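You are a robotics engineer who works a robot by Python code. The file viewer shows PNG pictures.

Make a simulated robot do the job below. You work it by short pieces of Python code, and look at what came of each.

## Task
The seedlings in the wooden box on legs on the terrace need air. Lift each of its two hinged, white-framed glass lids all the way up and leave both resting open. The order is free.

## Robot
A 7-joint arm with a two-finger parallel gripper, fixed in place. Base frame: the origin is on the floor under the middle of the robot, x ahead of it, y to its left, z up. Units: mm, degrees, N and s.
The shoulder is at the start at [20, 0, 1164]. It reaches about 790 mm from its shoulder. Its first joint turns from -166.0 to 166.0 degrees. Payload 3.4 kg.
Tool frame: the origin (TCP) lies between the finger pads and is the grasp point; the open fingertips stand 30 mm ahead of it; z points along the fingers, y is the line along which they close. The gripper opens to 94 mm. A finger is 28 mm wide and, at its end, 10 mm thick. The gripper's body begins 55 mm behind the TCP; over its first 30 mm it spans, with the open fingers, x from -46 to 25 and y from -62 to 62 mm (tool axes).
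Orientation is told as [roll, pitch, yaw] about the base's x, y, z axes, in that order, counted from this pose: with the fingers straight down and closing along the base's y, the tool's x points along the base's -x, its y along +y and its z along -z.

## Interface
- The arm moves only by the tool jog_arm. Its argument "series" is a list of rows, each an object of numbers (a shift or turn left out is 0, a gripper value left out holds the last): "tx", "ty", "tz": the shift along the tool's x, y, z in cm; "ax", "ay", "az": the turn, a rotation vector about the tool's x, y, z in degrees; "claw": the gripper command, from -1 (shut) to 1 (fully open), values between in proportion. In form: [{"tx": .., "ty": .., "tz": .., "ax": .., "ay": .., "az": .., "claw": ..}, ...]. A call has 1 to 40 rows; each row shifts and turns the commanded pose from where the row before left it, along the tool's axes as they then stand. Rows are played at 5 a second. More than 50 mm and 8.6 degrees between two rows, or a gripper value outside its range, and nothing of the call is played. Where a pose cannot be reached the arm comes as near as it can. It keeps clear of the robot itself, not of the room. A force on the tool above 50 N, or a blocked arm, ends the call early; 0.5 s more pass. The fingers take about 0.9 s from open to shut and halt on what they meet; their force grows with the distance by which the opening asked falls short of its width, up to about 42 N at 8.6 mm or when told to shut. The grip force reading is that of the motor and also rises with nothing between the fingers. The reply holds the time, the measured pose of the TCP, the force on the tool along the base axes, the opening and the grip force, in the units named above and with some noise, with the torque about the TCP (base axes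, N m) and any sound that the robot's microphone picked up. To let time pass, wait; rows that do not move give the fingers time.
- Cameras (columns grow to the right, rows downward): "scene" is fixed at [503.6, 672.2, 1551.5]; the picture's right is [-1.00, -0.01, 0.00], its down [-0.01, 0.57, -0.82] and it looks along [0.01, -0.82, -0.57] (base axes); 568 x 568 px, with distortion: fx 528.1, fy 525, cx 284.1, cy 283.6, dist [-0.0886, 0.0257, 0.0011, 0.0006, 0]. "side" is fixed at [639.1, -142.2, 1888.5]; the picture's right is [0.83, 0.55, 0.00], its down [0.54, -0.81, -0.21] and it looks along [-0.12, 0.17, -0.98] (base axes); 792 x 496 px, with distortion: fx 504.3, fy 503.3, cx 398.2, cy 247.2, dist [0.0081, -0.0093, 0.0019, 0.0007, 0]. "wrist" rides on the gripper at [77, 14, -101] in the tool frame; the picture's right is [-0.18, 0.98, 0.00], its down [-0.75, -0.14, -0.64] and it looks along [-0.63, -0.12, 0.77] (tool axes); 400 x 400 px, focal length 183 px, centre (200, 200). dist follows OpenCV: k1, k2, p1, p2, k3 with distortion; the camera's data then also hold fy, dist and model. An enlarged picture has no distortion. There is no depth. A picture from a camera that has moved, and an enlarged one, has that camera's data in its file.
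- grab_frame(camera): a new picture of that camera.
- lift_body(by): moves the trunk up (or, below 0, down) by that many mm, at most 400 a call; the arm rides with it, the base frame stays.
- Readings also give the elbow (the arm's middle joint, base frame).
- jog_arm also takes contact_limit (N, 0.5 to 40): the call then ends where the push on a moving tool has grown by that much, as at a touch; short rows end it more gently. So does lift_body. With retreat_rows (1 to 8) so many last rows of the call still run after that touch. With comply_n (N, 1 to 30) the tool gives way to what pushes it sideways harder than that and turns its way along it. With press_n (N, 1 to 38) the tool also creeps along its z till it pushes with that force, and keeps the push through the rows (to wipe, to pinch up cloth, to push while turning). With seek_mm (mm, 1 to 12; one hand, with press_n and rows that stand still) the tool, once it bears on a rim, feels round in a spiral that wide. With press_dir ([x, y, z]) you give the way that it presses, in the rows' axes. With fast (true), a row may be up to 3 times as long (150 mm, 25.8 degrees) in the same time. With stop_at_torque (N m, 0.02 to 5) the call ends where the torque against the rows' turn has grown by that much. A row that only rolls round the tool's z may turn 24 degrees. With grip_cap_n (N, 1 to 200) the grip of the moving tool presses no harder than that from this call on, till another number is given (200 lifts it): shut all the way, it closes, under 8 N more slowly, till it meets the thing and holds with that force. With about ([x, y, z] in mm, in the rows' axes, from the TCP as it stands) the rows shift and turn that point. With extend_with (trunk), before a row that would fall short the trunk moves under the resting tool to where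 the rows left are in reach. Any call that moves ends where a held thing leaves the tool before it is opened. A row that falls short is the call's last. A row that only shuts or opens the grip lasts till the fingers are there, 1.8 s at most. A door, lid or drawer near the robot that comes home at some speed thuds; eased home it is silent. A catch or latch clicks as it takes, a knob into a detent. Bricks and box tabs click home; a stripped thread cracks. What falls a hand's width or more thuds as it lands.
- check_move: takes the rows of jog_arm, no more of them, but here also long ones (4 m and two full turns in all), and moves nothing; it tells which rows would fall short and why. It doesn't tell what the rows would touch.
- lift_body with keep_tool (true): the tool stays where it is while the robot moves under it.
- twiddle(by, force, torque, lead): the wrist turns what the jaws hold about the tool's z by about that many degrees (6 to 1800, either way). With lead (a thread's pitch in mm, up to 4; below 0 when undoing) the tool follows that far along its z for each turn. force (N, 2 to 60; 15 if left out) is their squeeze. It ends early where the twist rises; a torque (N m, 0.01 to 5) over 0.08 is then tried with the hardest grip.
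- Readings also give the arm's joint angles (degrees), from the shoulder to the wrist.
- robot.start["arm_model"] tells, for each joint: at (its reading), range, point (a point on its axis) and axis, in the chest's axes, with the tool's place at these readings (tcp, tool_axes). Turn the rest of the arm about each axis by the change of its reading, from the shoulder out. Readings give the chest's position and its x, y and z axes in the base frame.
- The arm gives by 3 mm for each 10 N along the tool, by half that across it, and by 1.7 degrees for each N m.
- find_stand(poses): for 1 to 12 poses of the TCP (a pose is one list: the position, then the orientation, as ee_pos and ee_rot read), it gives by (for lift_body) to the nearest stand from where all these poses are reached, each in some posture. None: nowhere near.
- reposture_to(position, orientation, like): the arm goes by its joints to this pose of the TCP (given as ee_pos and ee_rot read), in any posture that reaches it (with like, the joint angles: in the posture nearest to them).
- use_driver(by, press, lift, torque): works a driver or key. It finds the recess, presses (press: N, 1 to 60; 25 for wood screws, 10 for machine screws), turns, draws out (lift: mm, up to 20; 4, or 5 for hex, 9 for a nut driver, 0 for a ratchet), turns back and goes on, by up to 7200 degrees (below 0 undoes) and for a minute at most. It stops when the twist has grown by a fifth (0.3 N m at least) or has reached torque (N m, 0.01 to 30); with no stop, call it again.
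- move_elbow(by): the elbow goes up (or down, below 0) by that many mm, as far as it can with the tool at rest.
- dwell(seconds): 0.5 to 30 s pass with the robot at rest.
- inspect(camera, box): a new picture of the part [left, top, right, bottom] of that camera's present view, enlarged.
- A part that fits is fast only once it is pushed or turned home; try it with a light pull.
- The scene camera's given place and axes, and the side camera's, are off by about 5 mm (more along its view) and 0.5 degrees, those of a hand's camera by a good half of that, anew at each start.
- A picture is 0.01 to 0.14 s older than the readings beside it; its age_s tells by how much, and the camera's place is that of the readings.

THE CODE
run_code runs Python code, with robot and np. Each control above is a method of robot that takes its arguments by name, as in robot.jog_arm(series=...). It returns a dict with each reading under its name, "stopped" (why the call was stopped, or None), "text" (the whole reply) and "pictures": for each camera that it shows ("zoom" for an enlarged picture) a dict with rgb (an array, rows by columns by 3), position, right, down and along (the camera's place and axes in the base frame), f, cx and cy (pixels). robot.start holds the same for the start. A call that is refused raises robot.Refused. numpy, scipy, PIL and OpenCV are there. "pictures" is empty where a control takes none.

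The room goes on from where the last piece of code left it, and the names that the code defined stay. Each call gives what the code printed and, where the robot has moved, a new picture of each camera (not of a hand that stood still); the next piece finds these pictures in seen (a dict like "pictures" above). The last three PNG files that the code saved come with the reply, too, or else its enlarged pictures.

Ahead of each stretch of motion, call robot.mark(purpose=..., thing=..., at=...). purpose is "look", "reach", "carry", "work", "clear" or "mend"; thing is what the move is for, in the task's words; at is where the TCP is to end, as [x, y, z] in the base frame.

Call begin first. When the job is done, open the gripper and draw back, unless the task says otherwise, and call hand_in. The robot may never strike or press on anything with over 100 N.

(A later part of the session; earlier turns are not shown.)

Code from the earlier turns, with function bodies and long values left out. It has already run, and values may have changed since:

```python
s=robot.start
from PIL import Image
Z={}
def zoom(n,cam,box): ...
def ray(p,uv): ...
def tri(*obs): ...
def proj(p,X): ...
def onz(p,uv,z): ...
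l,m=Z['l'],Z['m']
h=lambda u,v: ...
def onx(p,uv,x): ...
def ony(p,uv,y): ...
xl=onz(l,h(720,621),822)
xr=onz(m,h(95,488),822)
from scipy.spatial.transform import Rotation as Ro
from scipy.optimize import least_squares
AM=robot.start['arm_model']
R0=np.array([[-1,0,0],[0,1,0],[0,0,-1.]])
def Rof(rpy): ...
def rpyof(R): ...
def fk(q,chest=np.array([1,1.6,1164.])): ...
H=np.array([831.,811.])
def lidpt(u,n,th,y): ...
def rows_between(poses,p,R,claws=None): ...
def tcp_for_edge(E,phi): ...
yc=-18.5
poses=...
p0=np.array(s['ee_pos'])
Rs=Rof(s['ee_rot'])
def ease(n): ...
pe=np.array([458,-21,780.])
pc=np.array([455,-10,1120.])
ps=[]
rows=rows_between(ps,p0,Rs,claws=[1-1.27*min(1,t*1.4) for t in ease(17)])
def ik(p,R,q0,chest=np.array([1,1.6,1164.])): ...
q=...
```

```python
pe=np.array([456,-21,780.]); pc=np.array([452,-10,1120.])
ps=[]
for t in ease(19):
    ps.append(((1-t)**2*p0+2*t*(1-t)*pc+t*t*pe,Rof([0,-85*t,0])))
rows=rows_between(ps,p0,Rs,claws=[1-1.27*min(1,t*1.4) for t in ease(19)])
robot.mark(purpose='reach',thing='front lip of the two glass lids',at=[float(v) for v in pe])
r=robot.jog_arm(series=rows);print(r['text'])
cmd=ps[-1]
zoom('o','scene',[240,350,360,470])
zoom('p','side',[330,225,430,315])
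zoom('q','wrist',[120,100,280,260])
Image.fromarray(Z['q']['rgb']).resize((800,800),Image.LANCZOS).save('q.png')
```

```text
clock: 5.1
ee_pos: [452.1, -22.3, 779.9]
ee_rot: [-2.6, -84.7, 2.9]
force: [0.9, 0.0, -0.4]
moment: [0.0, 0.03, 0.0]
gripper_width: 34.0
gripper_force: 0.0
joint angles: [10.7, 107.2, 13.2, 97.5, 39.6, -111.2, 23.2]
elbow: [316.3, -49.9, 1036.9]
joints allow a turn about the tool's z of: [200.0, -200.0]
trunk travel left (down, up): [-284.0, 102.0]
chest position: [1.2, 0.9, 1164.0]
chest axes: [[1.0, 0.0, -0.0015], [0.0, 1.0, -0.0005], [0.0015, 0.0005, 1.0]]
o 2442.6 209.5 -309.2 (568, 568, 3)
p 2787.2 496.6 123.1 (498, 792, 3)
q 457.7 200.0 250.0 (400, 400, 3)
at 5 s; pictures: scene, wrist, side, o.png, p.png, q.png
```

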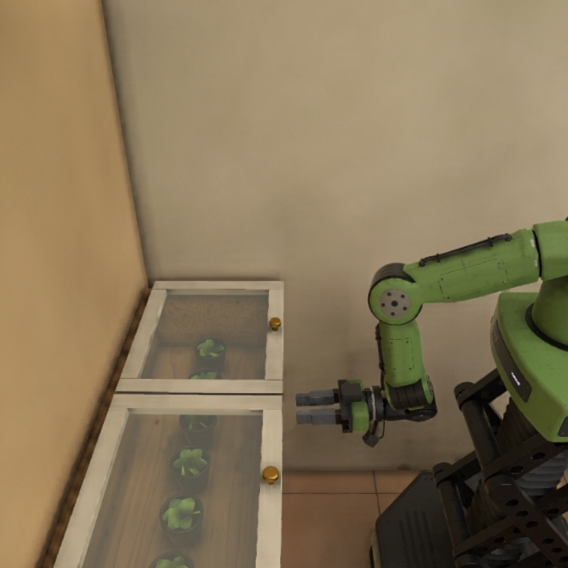

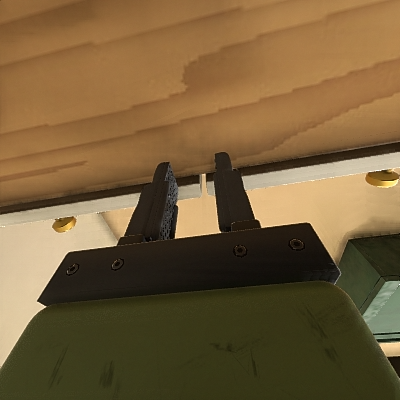

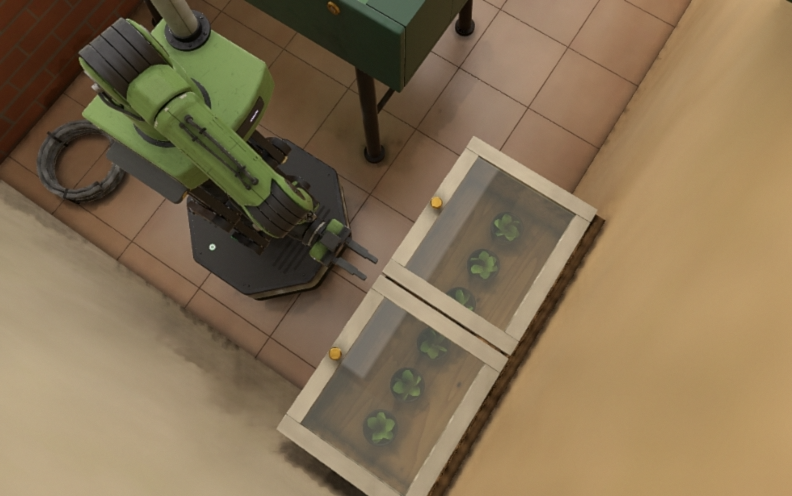

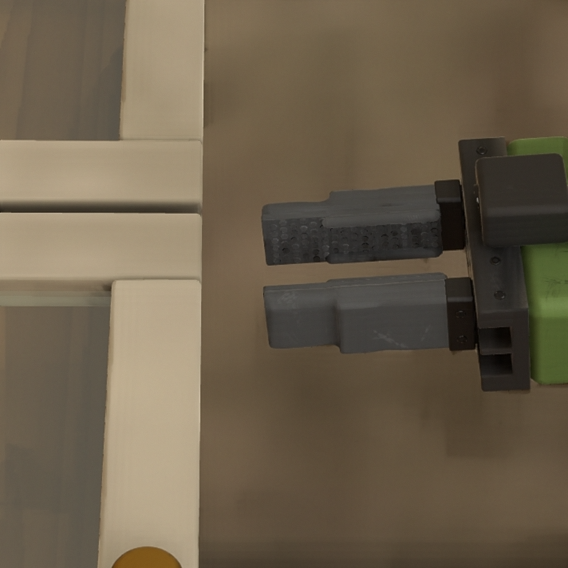

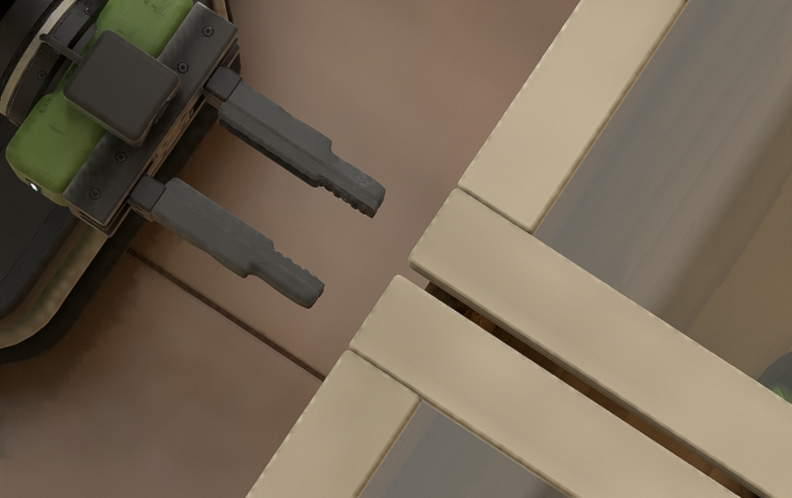

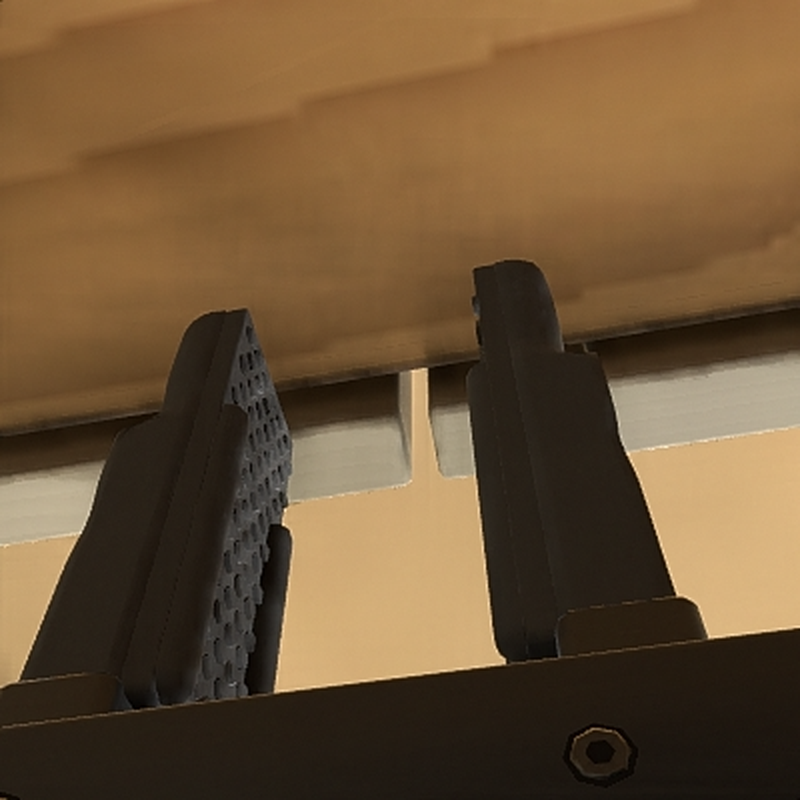

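```python
pm=np.array(r['ee_pos']);Rm=Rof(r['ee_rot'])
o,p_,q_=Z['o'],Z['p'],Z['q']
for nm,tp,uo,up in (('R inner top',(-12,-17,30),(262,220),(309,308)),('L inner top',(-12,17,30),(263,286),(374,217))):
    X=pm+Rm@np.array(tp);T=tri((o,uo),(p_,up));print(nm,X,T,proj(o,X),proj(p_,X))
for tp in ((14,-17,30),(14,17,30),(12,-17,30),(12,17,30),(-12,-17,30)): print(tp,proj(q_,pm+Rm@np.array(tp))*2)
print('R lid corner top',tri((o,(201,204)),(p_,(398,274))),tri((o,(201,204)),(p_,(398,274)),(q_,h(411,482))))
print('L lid corner top',tri((o,(201,213)),(p_,(408,261))))
for x in (505,508,511):
    print(x,'top',onx(q_,h(411,482),x),onx(q_,h(442,477),x),'bottom',onx(q_,h(399,410),x),onx(q_,h(431,407),x),onx(q_,h(700,366),x))
    zb=onx(q_,h(399,410),x)[2]
    print('   box front',onz(q_,h(420,368),zb),onz(q_,h(700,324),zb),onz(q_,h(50,426),zb))
print('box front in gap',onz(p_,(428,286),804),onz(p_,(403,268),822))
```

```text
R inner top [483.2 -39.1 789.2] (array([488.9, -49. , 783.8]), array([1.5, 1.5])) [279.7 228. ] [313.7 279.5]
L inner top [483.   -5.1 789. ] (array([489.9,  -5.2, 792. ]), array([0.5, 0.5])) [281.1 291. ] [361.2 209.4]
(14, -17, 30) [276.8 297.4]
(14, 17, 30) [491.7 260.3]
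(12, -17, 30) [280.2 308.6]
(12, 17, 30) [493.3 272.2]
(-12, -17, 30) [316.7 429.8]
R lid corner top (array([514.7, -22.2, 821.1]), array([1., 1.])) (array([514.1, -24.5, 821.3]), array([2.5, 2.2, 3.9]))
L lid corner top (array([514.9, -16. , 822.4]), array([0.7, 0.7]))
505 top [505.  -27.2 817.1] [505.  -20.6 816.9] bottom [505.  -26.6 799.6] [505.  -20.2 800.1] [505.   32.3 800.2]
   box front [522.1 -22.2 799.6] [521.9  36.6 799.6] [ 522.5 -106.7  799.6]
508 top [508.  -27.6 819. ] [508.  -20.8 818.9] bottom [508.  -26.9 801.3] [508.  -20.4 801.7] [508.   33.1 801.8]
   box front [525.4 -22.5 801.3] [525.2  37.5 801.3] [ 525.8 -108.6  801.3]
511 top [511.  -27.9 821. ] [511.  -21.  820.9] bottom [511.  -27.3 802.9] [511.  -20.6 803.4] [511.   33.9 803.4]
   box front [528.7 -22.8 802.9] [528.5  38.3 802.9] [ 529.1 -110.4  802.9]
box front in gap [524.2 -17.8 804. ] [514.1 -19.3 822. ]
at 5 s; pictures: none, as the robot has not moved
```

```python
def cur(r): return np.array(r['ee_pos']),Rof(r['ee_rot'])
pm,Rm=cur(r)
tgt=np.array([483.5,-23.5,782.])
Rt=Rof([0,-85,0])
ps=[(pm+(tgt-pm)*t,Rm) for t in np.linspace(0,1,8)[1:]]
robot.mark(purpose='reach',thing='front lip of the two glass lids',at=[float(v) for v in tgt])
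r=robot.jog_arm(series=rows_between(ps,pm,Rm),contact_limit=3);print(r['text'])
zoom('o','scene',[240,350,360,470])
zoom('p','side',[330,225,430,315])
zoom('q','wrist',[120,100,280,260])
Image.fromarray(Z['q']['rgb']).resize((800,800),Image.LANCZOS).save('q.png')
```

```text
clock: 6.9
ee_pos: [485.1, -22.6, 782.8]
ee_rot: [-2.5, -84.7, 2.9]
force: [0.3, 0.3, 0.0]
moment: [0.03, 0.01, -0.02]
gripper_width: 34.0
gripper_force: 0.1
joint angles: [6.7, 105.2, 10.5, 92.3, 39.1, -103.9, 26.9]
elbow: [320.3, -26.5, 1045.7]
joints allow a turn about the tool's z of: [210.0, -220.0]
trunk travel left (down, up): [-284.0, 102.0]
chest position: [1.4, 1.1, 1164.0]
chest axes: [[1.0, 0.0, -0.0017], [0.0, 1.0, -0.0007], [0.0017, 0.0007, 1.0]]
o 2442.6 209.5 -309.2 (568, 568, 3)
p 2787.2 496.6 123.1 (498, 792, 3)
q 457.7 200.0 250.0 (400, 400, 3)
at 7 s; pictures: scene, wrist, side, o.png, p.png, q.png
```

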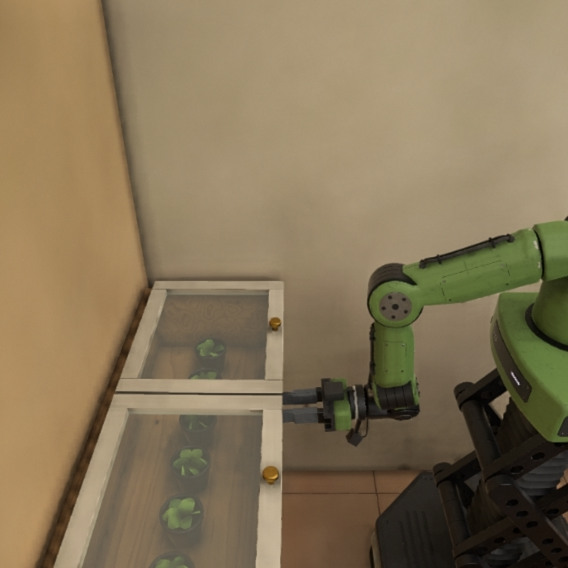

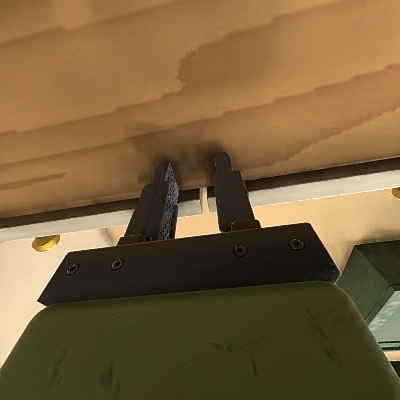

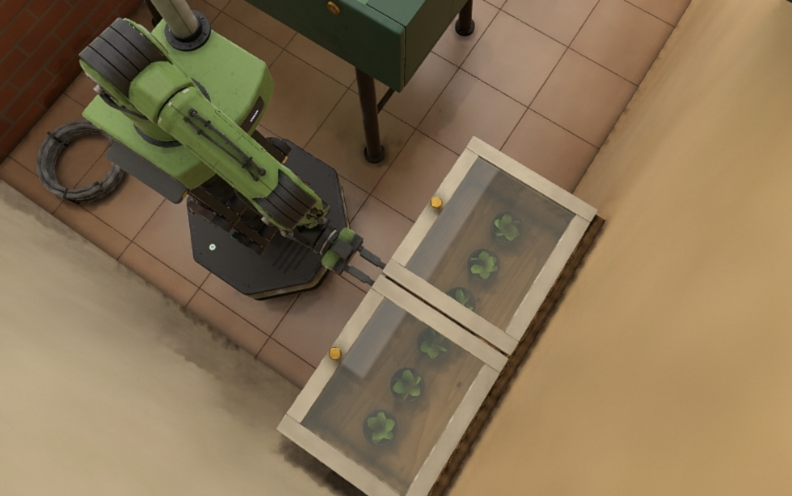

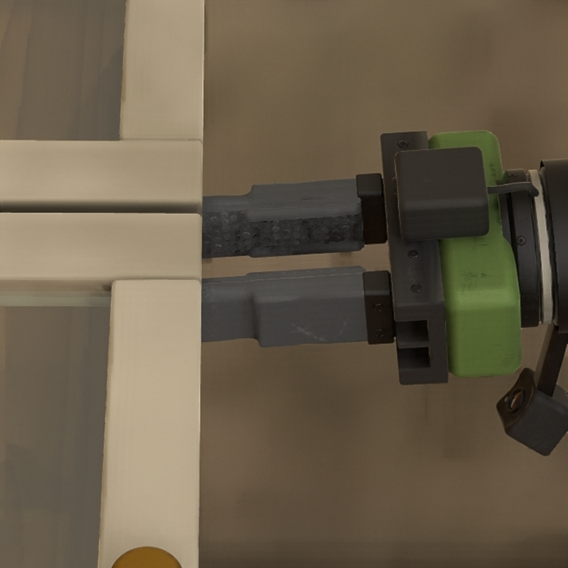

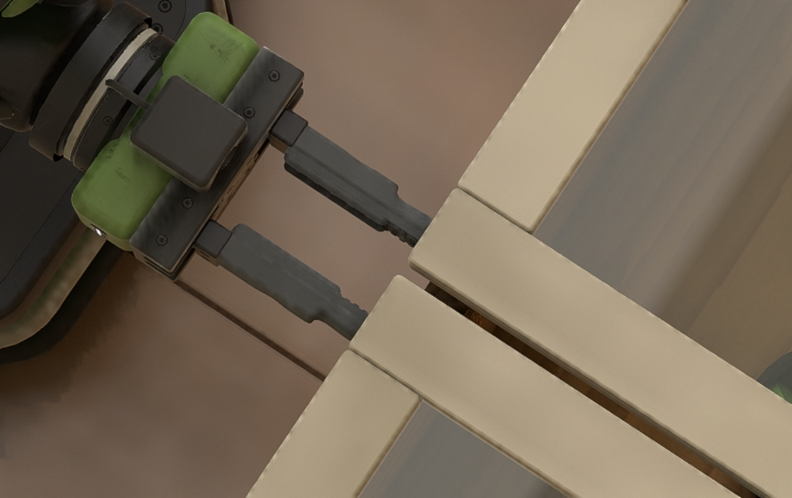

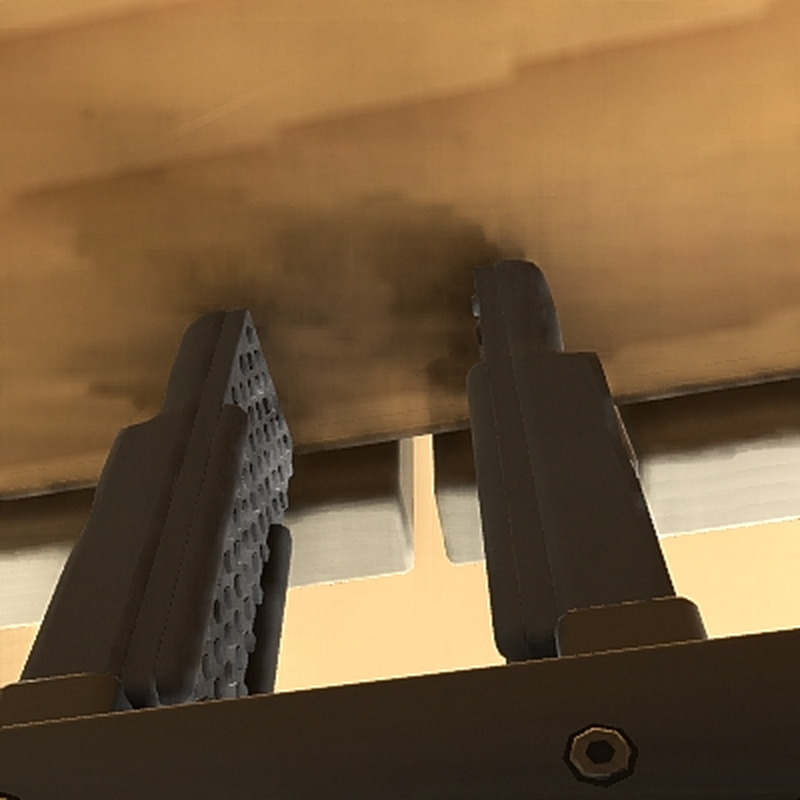

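```python
H=np.array([824.,810.])
def lidpt(u,n,th,y):
    t=np.radians(th);n=n+819-H[1]
    return np.array([H[0]-u*np.cos(t)+n*np.sin(t),y,H[1]+u*np.sin(t)+n*np.cos(t)])
def tcp_for_edge(E,phi):
    R=Rof([0,-phi,0]); return np.array(E)-30*R[:,2]+13*R[:,0],R
yc=-23.
pm,Rm=cur(r)
print(pm+Rm@[-13,0,30])
E=[(516.3,797,84.8),(516.4,802,84.8),(516.5,808,84.8),(516.6,816,84.8),(516.9,825,84.8),(518,835,85),(522,846,85.5),(528,858,86),(534,871,86.5),(539,883,87),(542,891,87)]
ps=[tcp_for_edge((x,yc,z),ph) for x,z,ph in E]
robot.mark(purpose='work',thing='the two hinged glass lids',at=[float(v) for v in ps[-1][0]])
r=robot.jog_arm(series=rows_between(ps,pm,Rm));print(r['text'])
zoom('o','scene',[100,230,380,510])
```

```text
[516.2 -22.3 793. ]
clock: 9.6
ee_pos: [503.0, -23.5, 872.8]
ee_rot: [1.1, -85.9, -1.2]
force: [-19.1, 1.6, -16.7]
moment: [0.0, 0.3, 0.05]
gripper_width: 34.0
gripper_force: 0.1
joint angles: [12.0, 90.3, 17.4, 108.6, 42.5, -105.2, 23.1]
elbow: [339.2, -58.4, 1126.8]
joints allow a turn about the tool's z of: [170.0, -210.0]
trunk travel left (down, up): [-284.0, 102.0]
chest position: [0.0, 0.5, 1163.7]
chest axes: [[1.0, 0.0, -0.0006], [0.0, 1.0, -0.0006], [0.0006, 0.0006, 1.0]]
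o 1040.8 374.0 107.8 (568, 568, 3)
at 10 s; pictures: scene, wrist, side, o.png
```

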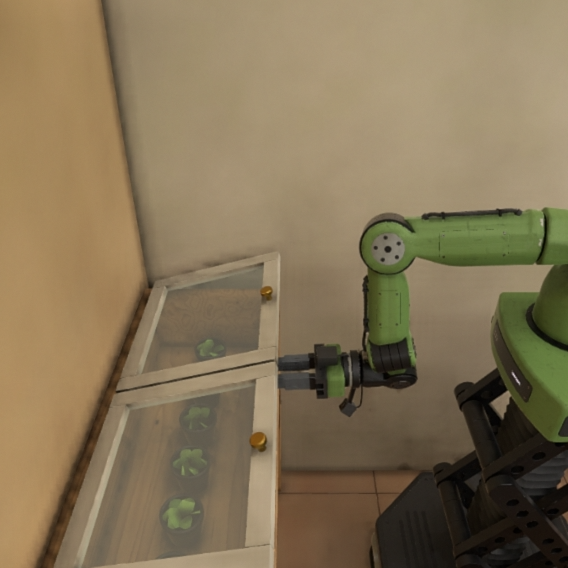

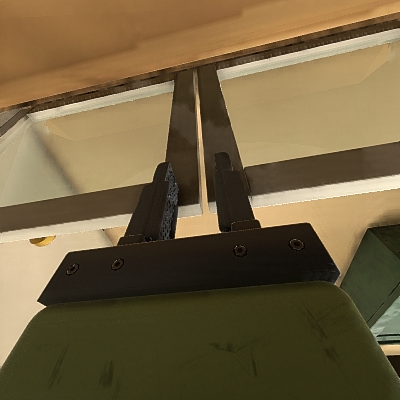

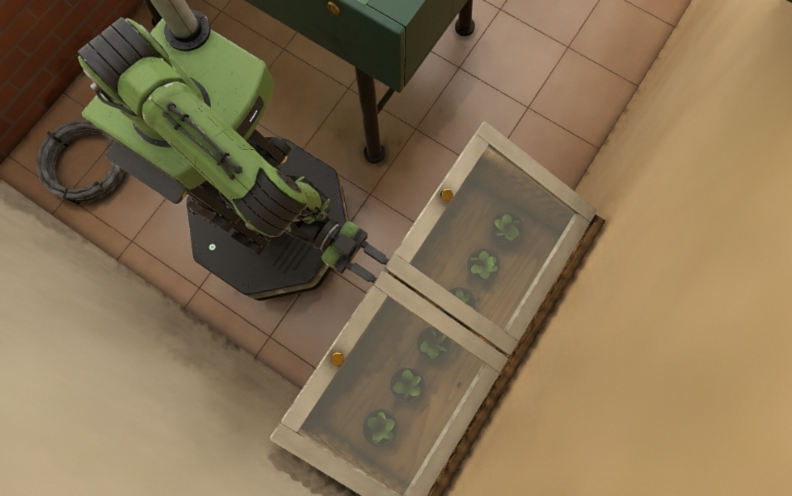

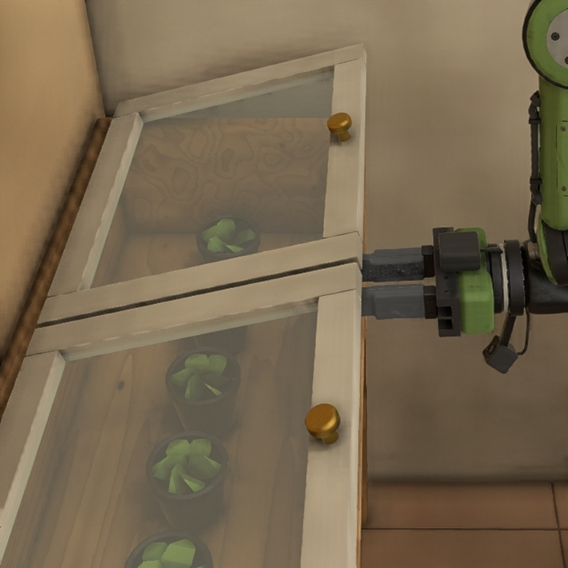

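```python
zoom('k2','side',[460,310,560,400])
zoom('f2','scene',[100,270,200,420])
zoom('p2','side',[330,225,430,315])
pm,Rm=cur(r);print(pm+Rm@[-13,0,30])
```

```text
k2 2792.3 -221.7 -347.2 (498, 792, 3)
f2 1957.3 787.0 51.4 (568, 568, 3)
p2 2787.2 496.6 123.1 (498, 792, 3)
[533.9 -23.6 883.6]
at 10 s; pictures: k2.png, f2.png, p2.png
```

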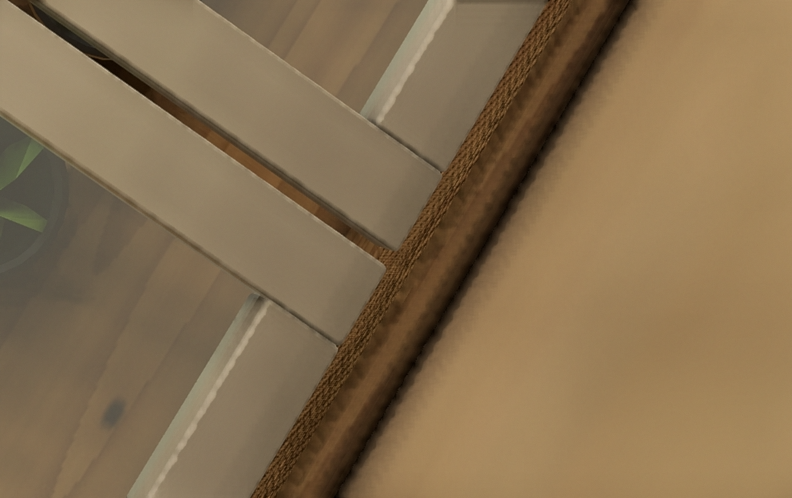

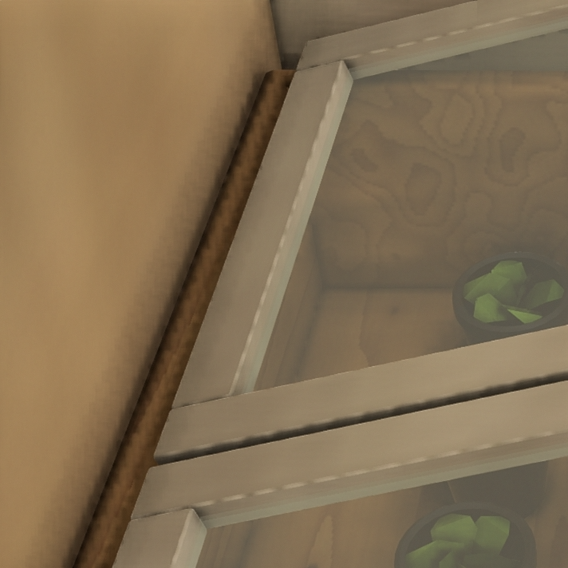

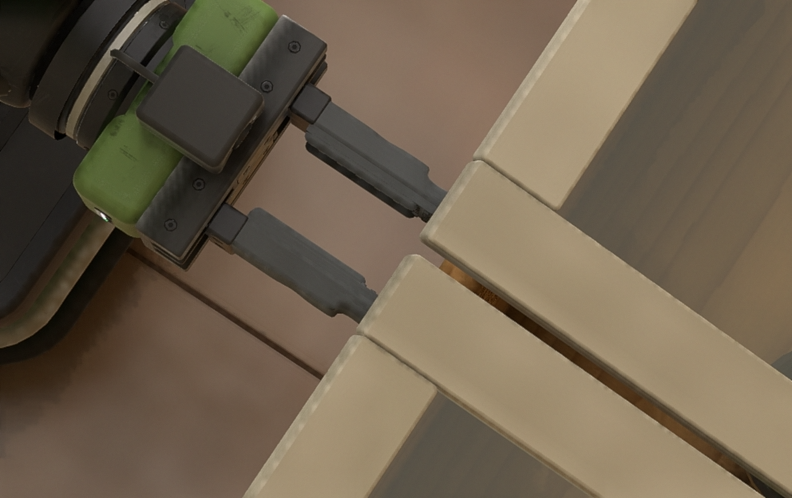

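```python
H=np.array([824.,819.])
cmd=ps[-1]
ps=[]
for t in ease(15):
    th=17.8+(56-17.8)*t
    ps.append(tcp_for_edge(lidpt(290.5+4.5*min(1,t*3),-18,th,yc),87+t))
rows=rows_between(ps,*cmd)
robot.mark(purpose='work',thing='the two hinged glass lids',at=[float(v) for v in ps[-1][0]])
r=robot.jog_arm(series=rows);print(r['text']);cmd=ps[-1];print(cmd[0])
def state(r):
    pm,Rm=cur(r);E=pm+Rm@[-13,0,30];dx,dz=H[0]-E[0],E[2]-H[1];rad=np.hypot(dx,dz)
    th=np.arctan2(dz,dx)+np.arcsin(18/rad);F=np.array(r['force'])
    print('E',E,'u %.1f th %.1f Fn %.1f Fu %.1f'%(np.sqrt(rad**2-324),np.degrees(th),F@[np.sin(th),0,np.cos(th)],F@[-np.cos(th),0,np.sin(th)]))
state(r)
zoom('o','scene',[60,130,380,450])
```

```text
clock: 13.1
ee_pos: [606.8, -24.8, 1040.2]
ee_rot: [12.7, -87.3, -12.6]
force: [-14.8, 0.7, -9.9]
moment: [0.14, 0.1, 0.08]
gripper_width: 34.2
gripper_force: 0.6
joint angles: [-19.1, 67.6, -24.2, 107.1, 30.4, -74.9, 53.0]
elbow: [317.0, 85.7, 1257.5]
joints allow a turn about the tool's z of: [300.0, -310.0]
trunk travel left (down, up): [-284.0, 102.0]
chest position: [0.9, 2.7, 1163.7]
chest axes: [[1.0, -0.0001, -0.0003], [0.0001, 1.0, -0.001], [0.0003, 0.001, 1.0]]
[ 613.7  -23.  1041.6]
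E [ 637.4  -24.9 1051.8] u 297.8 th 54.7 Fn -17.8 Fu 0.5
o 909.9 398.2 272.9 (568, 568, 3)
at 13 s; pictures: scene, wrist, side, o.png
```

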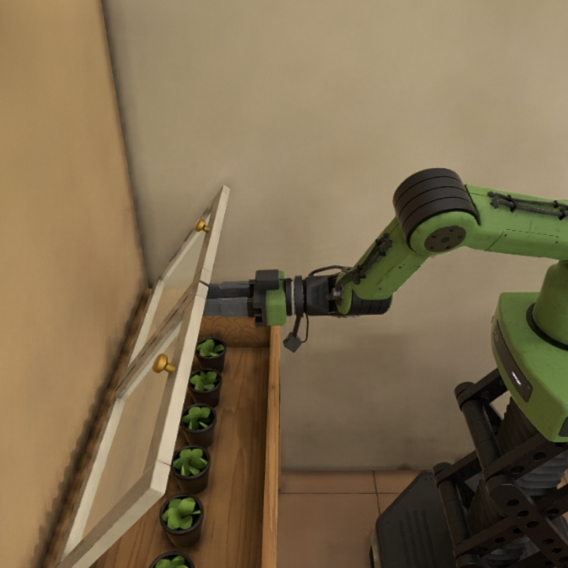

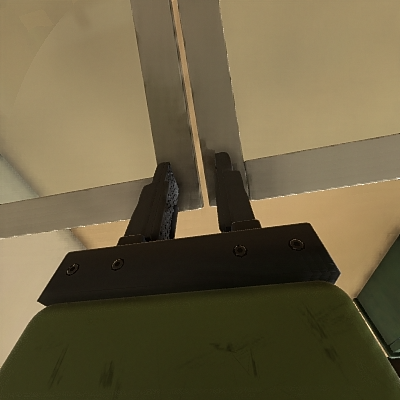

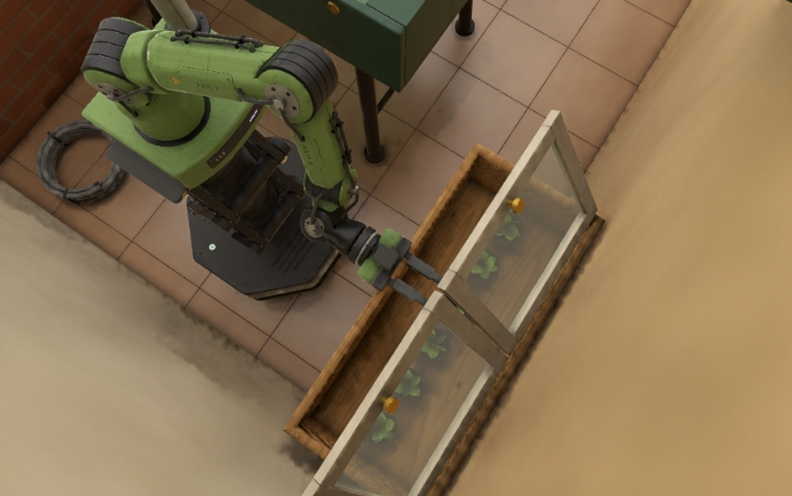

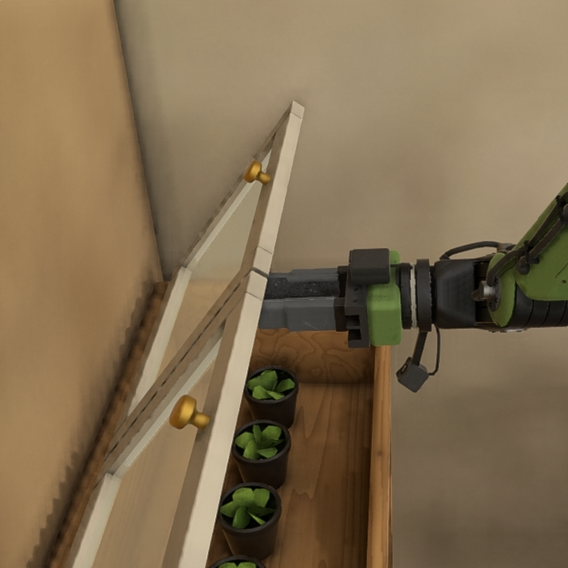

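```python
ps=[tcp_for_edge(lidpt(296,-18,th,yc),88) for th in np.linspace(56,92,41)[1:]]
rows=rows_between(ps,*cmd)
print(robot.check_move(series=rows)['text'])
robot.mark(purpose='work',thing='the two hinged glass lids',at=[float(v) for v in ps[-1][0]])
r=robot.jog_arm(series=rows,contact_limit=6);print(r['text']);state(r)
zoom('o','scene',[0,130,320,450])
```

```text
every row is in reach
clock: 20.7
ee_pos: [753.5, -24.9, 1105.1]
ee_rot: [23.0, -89.1, -23.0]
force: [-6.3, -0.2, -0.9]
moment: [-0.01, -0.05, 0.05]
gripper_width: 34.0
gripper_force: 0.1
joint angles: [-17.4, 76.1, -45.8, 63.5, 2.7, -41.0, 46.3]
elbow: [334.2, 69.1, 1219.2]
joints allow a turn about the tool's z of: [310.0, -320.0]
trunk travel left (down, up): [-284.0, 102.0]
chest position: [3.0, 0.6, 1162.9]
chest axes: [[1.0, -0.0002, -0.0019], [0.0002, 1.0, -0.0007], [0.0019, 0.0007, 1.0]]
stops so far: 1, the hardest at 84 N
stopped in row 36: the force on the tool passed its limit at 84 N (the readings are from after the stop); the commanded pose is now the measured one
E [ 783.7  -25.  1117.7] u 300.8 th 85.7 Fn -6.3 Fu -0.4
o 901.5 503.8 273.0 (568, 568, 3)
at 21 s; hardest force stop 84 N; pictures: scene, wrist, side, o.png
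```

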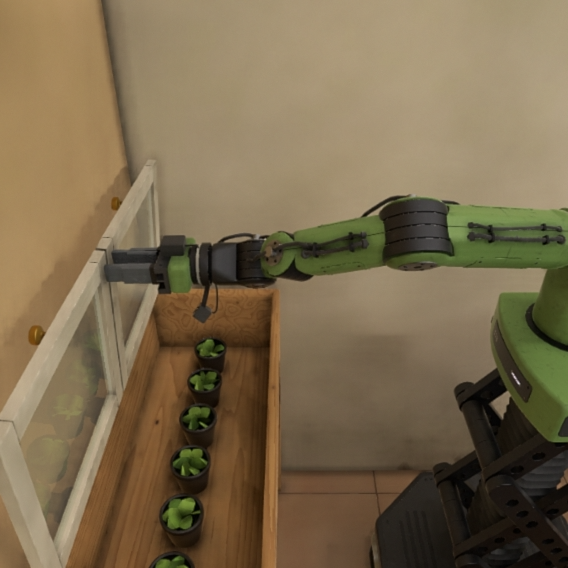

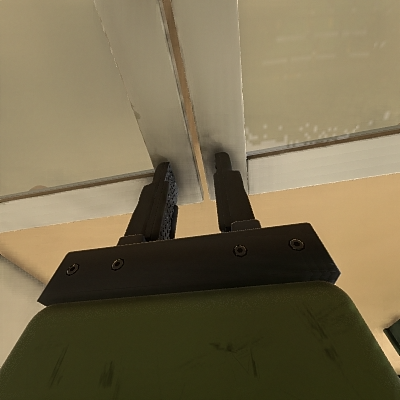

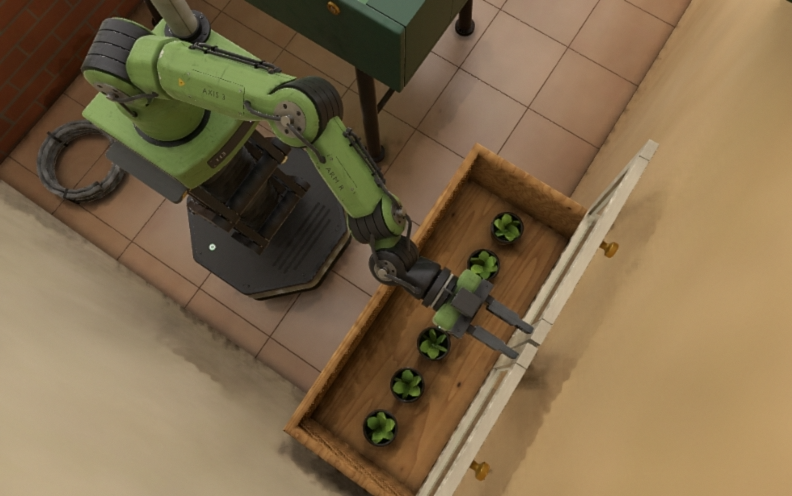

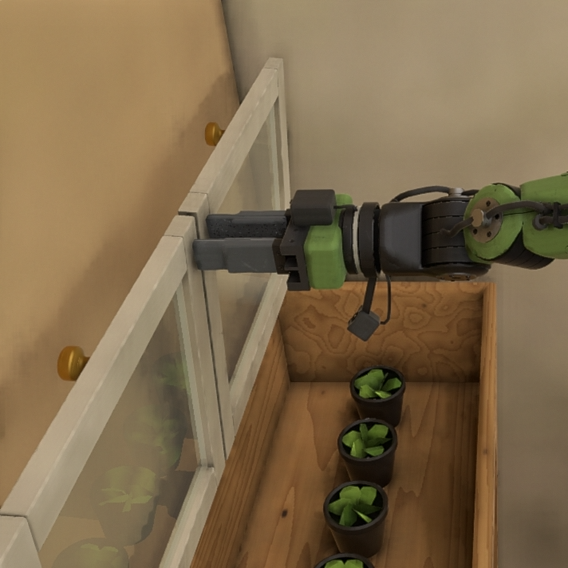

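```python
zoom('s0','side',[490,290,590,380])
pm,Rm=cur(r)
tgt=np.array([595.,-24.,1030.])
ps=[(pm+(tgt-pm)*t,Rm) for t in (0.02,0.07,0.17,0.33,0.53,0.73,0.88,0.97,1.0)]
robot.mark(purpose='clear',thing='the two hinged glass lids',at=[float(v) for v in tgt])
r=robot.jog_arm(series=rows_between(ps,pm,Rm,claws=[None,None,None,None,0.0,0.35,0.7,1,1]));print(r['text'])
zoom('s1','side',[490,290,590,380])
zoom('o','scene',[0,130,320,450])
```

```text
s0 2789.7 -386.9 -236.0 (498, 792, 3)
clock: 23.4
ee_pos: [596.0, -23.1, 1031.1]
ee_rot: [24.8, -88.6, -24.9]
force: [0.3, 0.1, -0.1]
moment: [-0.02, -0.03, 0.0]
gripper_width: 94.0
gripper_force: 0.0
joint angles: [-10.4, 66.2, -9.4, 109.1, 41.0, -80.4, 50.1]
elbow: [326.8, 48.1, 1262.7]
joints allow a turn about the tool's z of: [300.0, -310.0]
trunk travel left (down, up): [-284.0, 102.0]
chest position: [2.9, 0.8, 1162.7]
chest axes: [[1.0, 0.0, -0.0019], [0.0, 1.0, -0.0008], [0.0019, 0.0008, 1.0]]
stops so far: 1, the hardest at 84 N
s1 2789.7 -386.9 -236.0 (498, 792, 3)
o 901.5 503.8 273.0 (568, 568, 3)
at 23 s; pictures: scene, wrist, side, s0.png, s1.png, o.png
```

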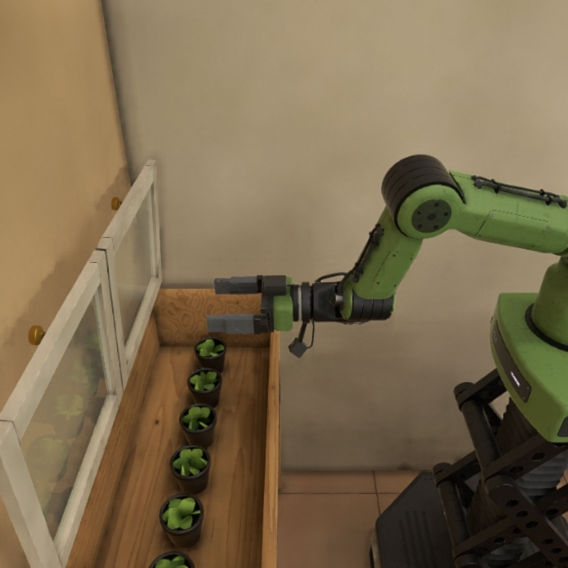

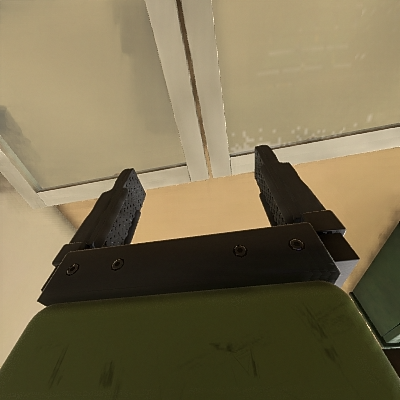

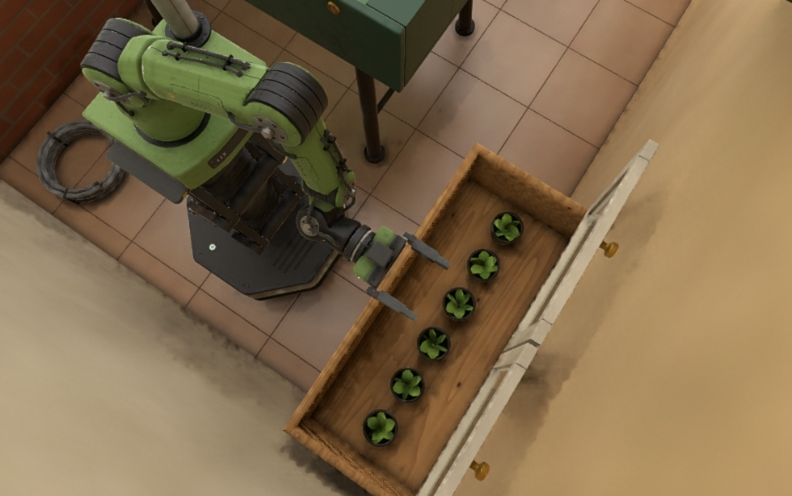

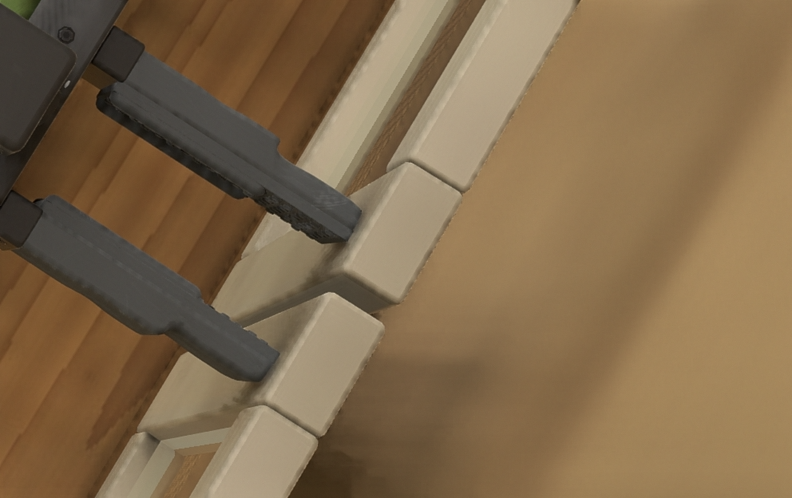

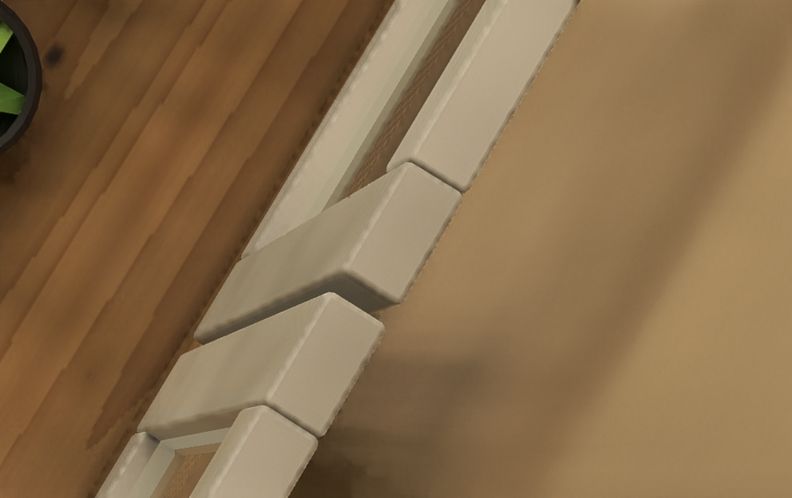

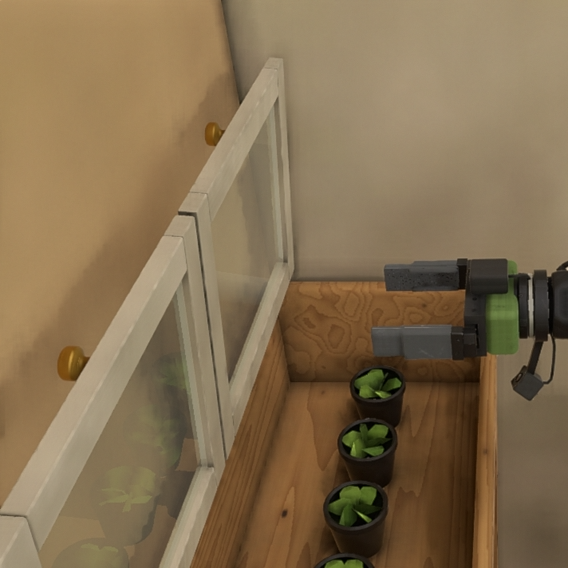

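Request:
hand_in()

```text
Handed in.
```

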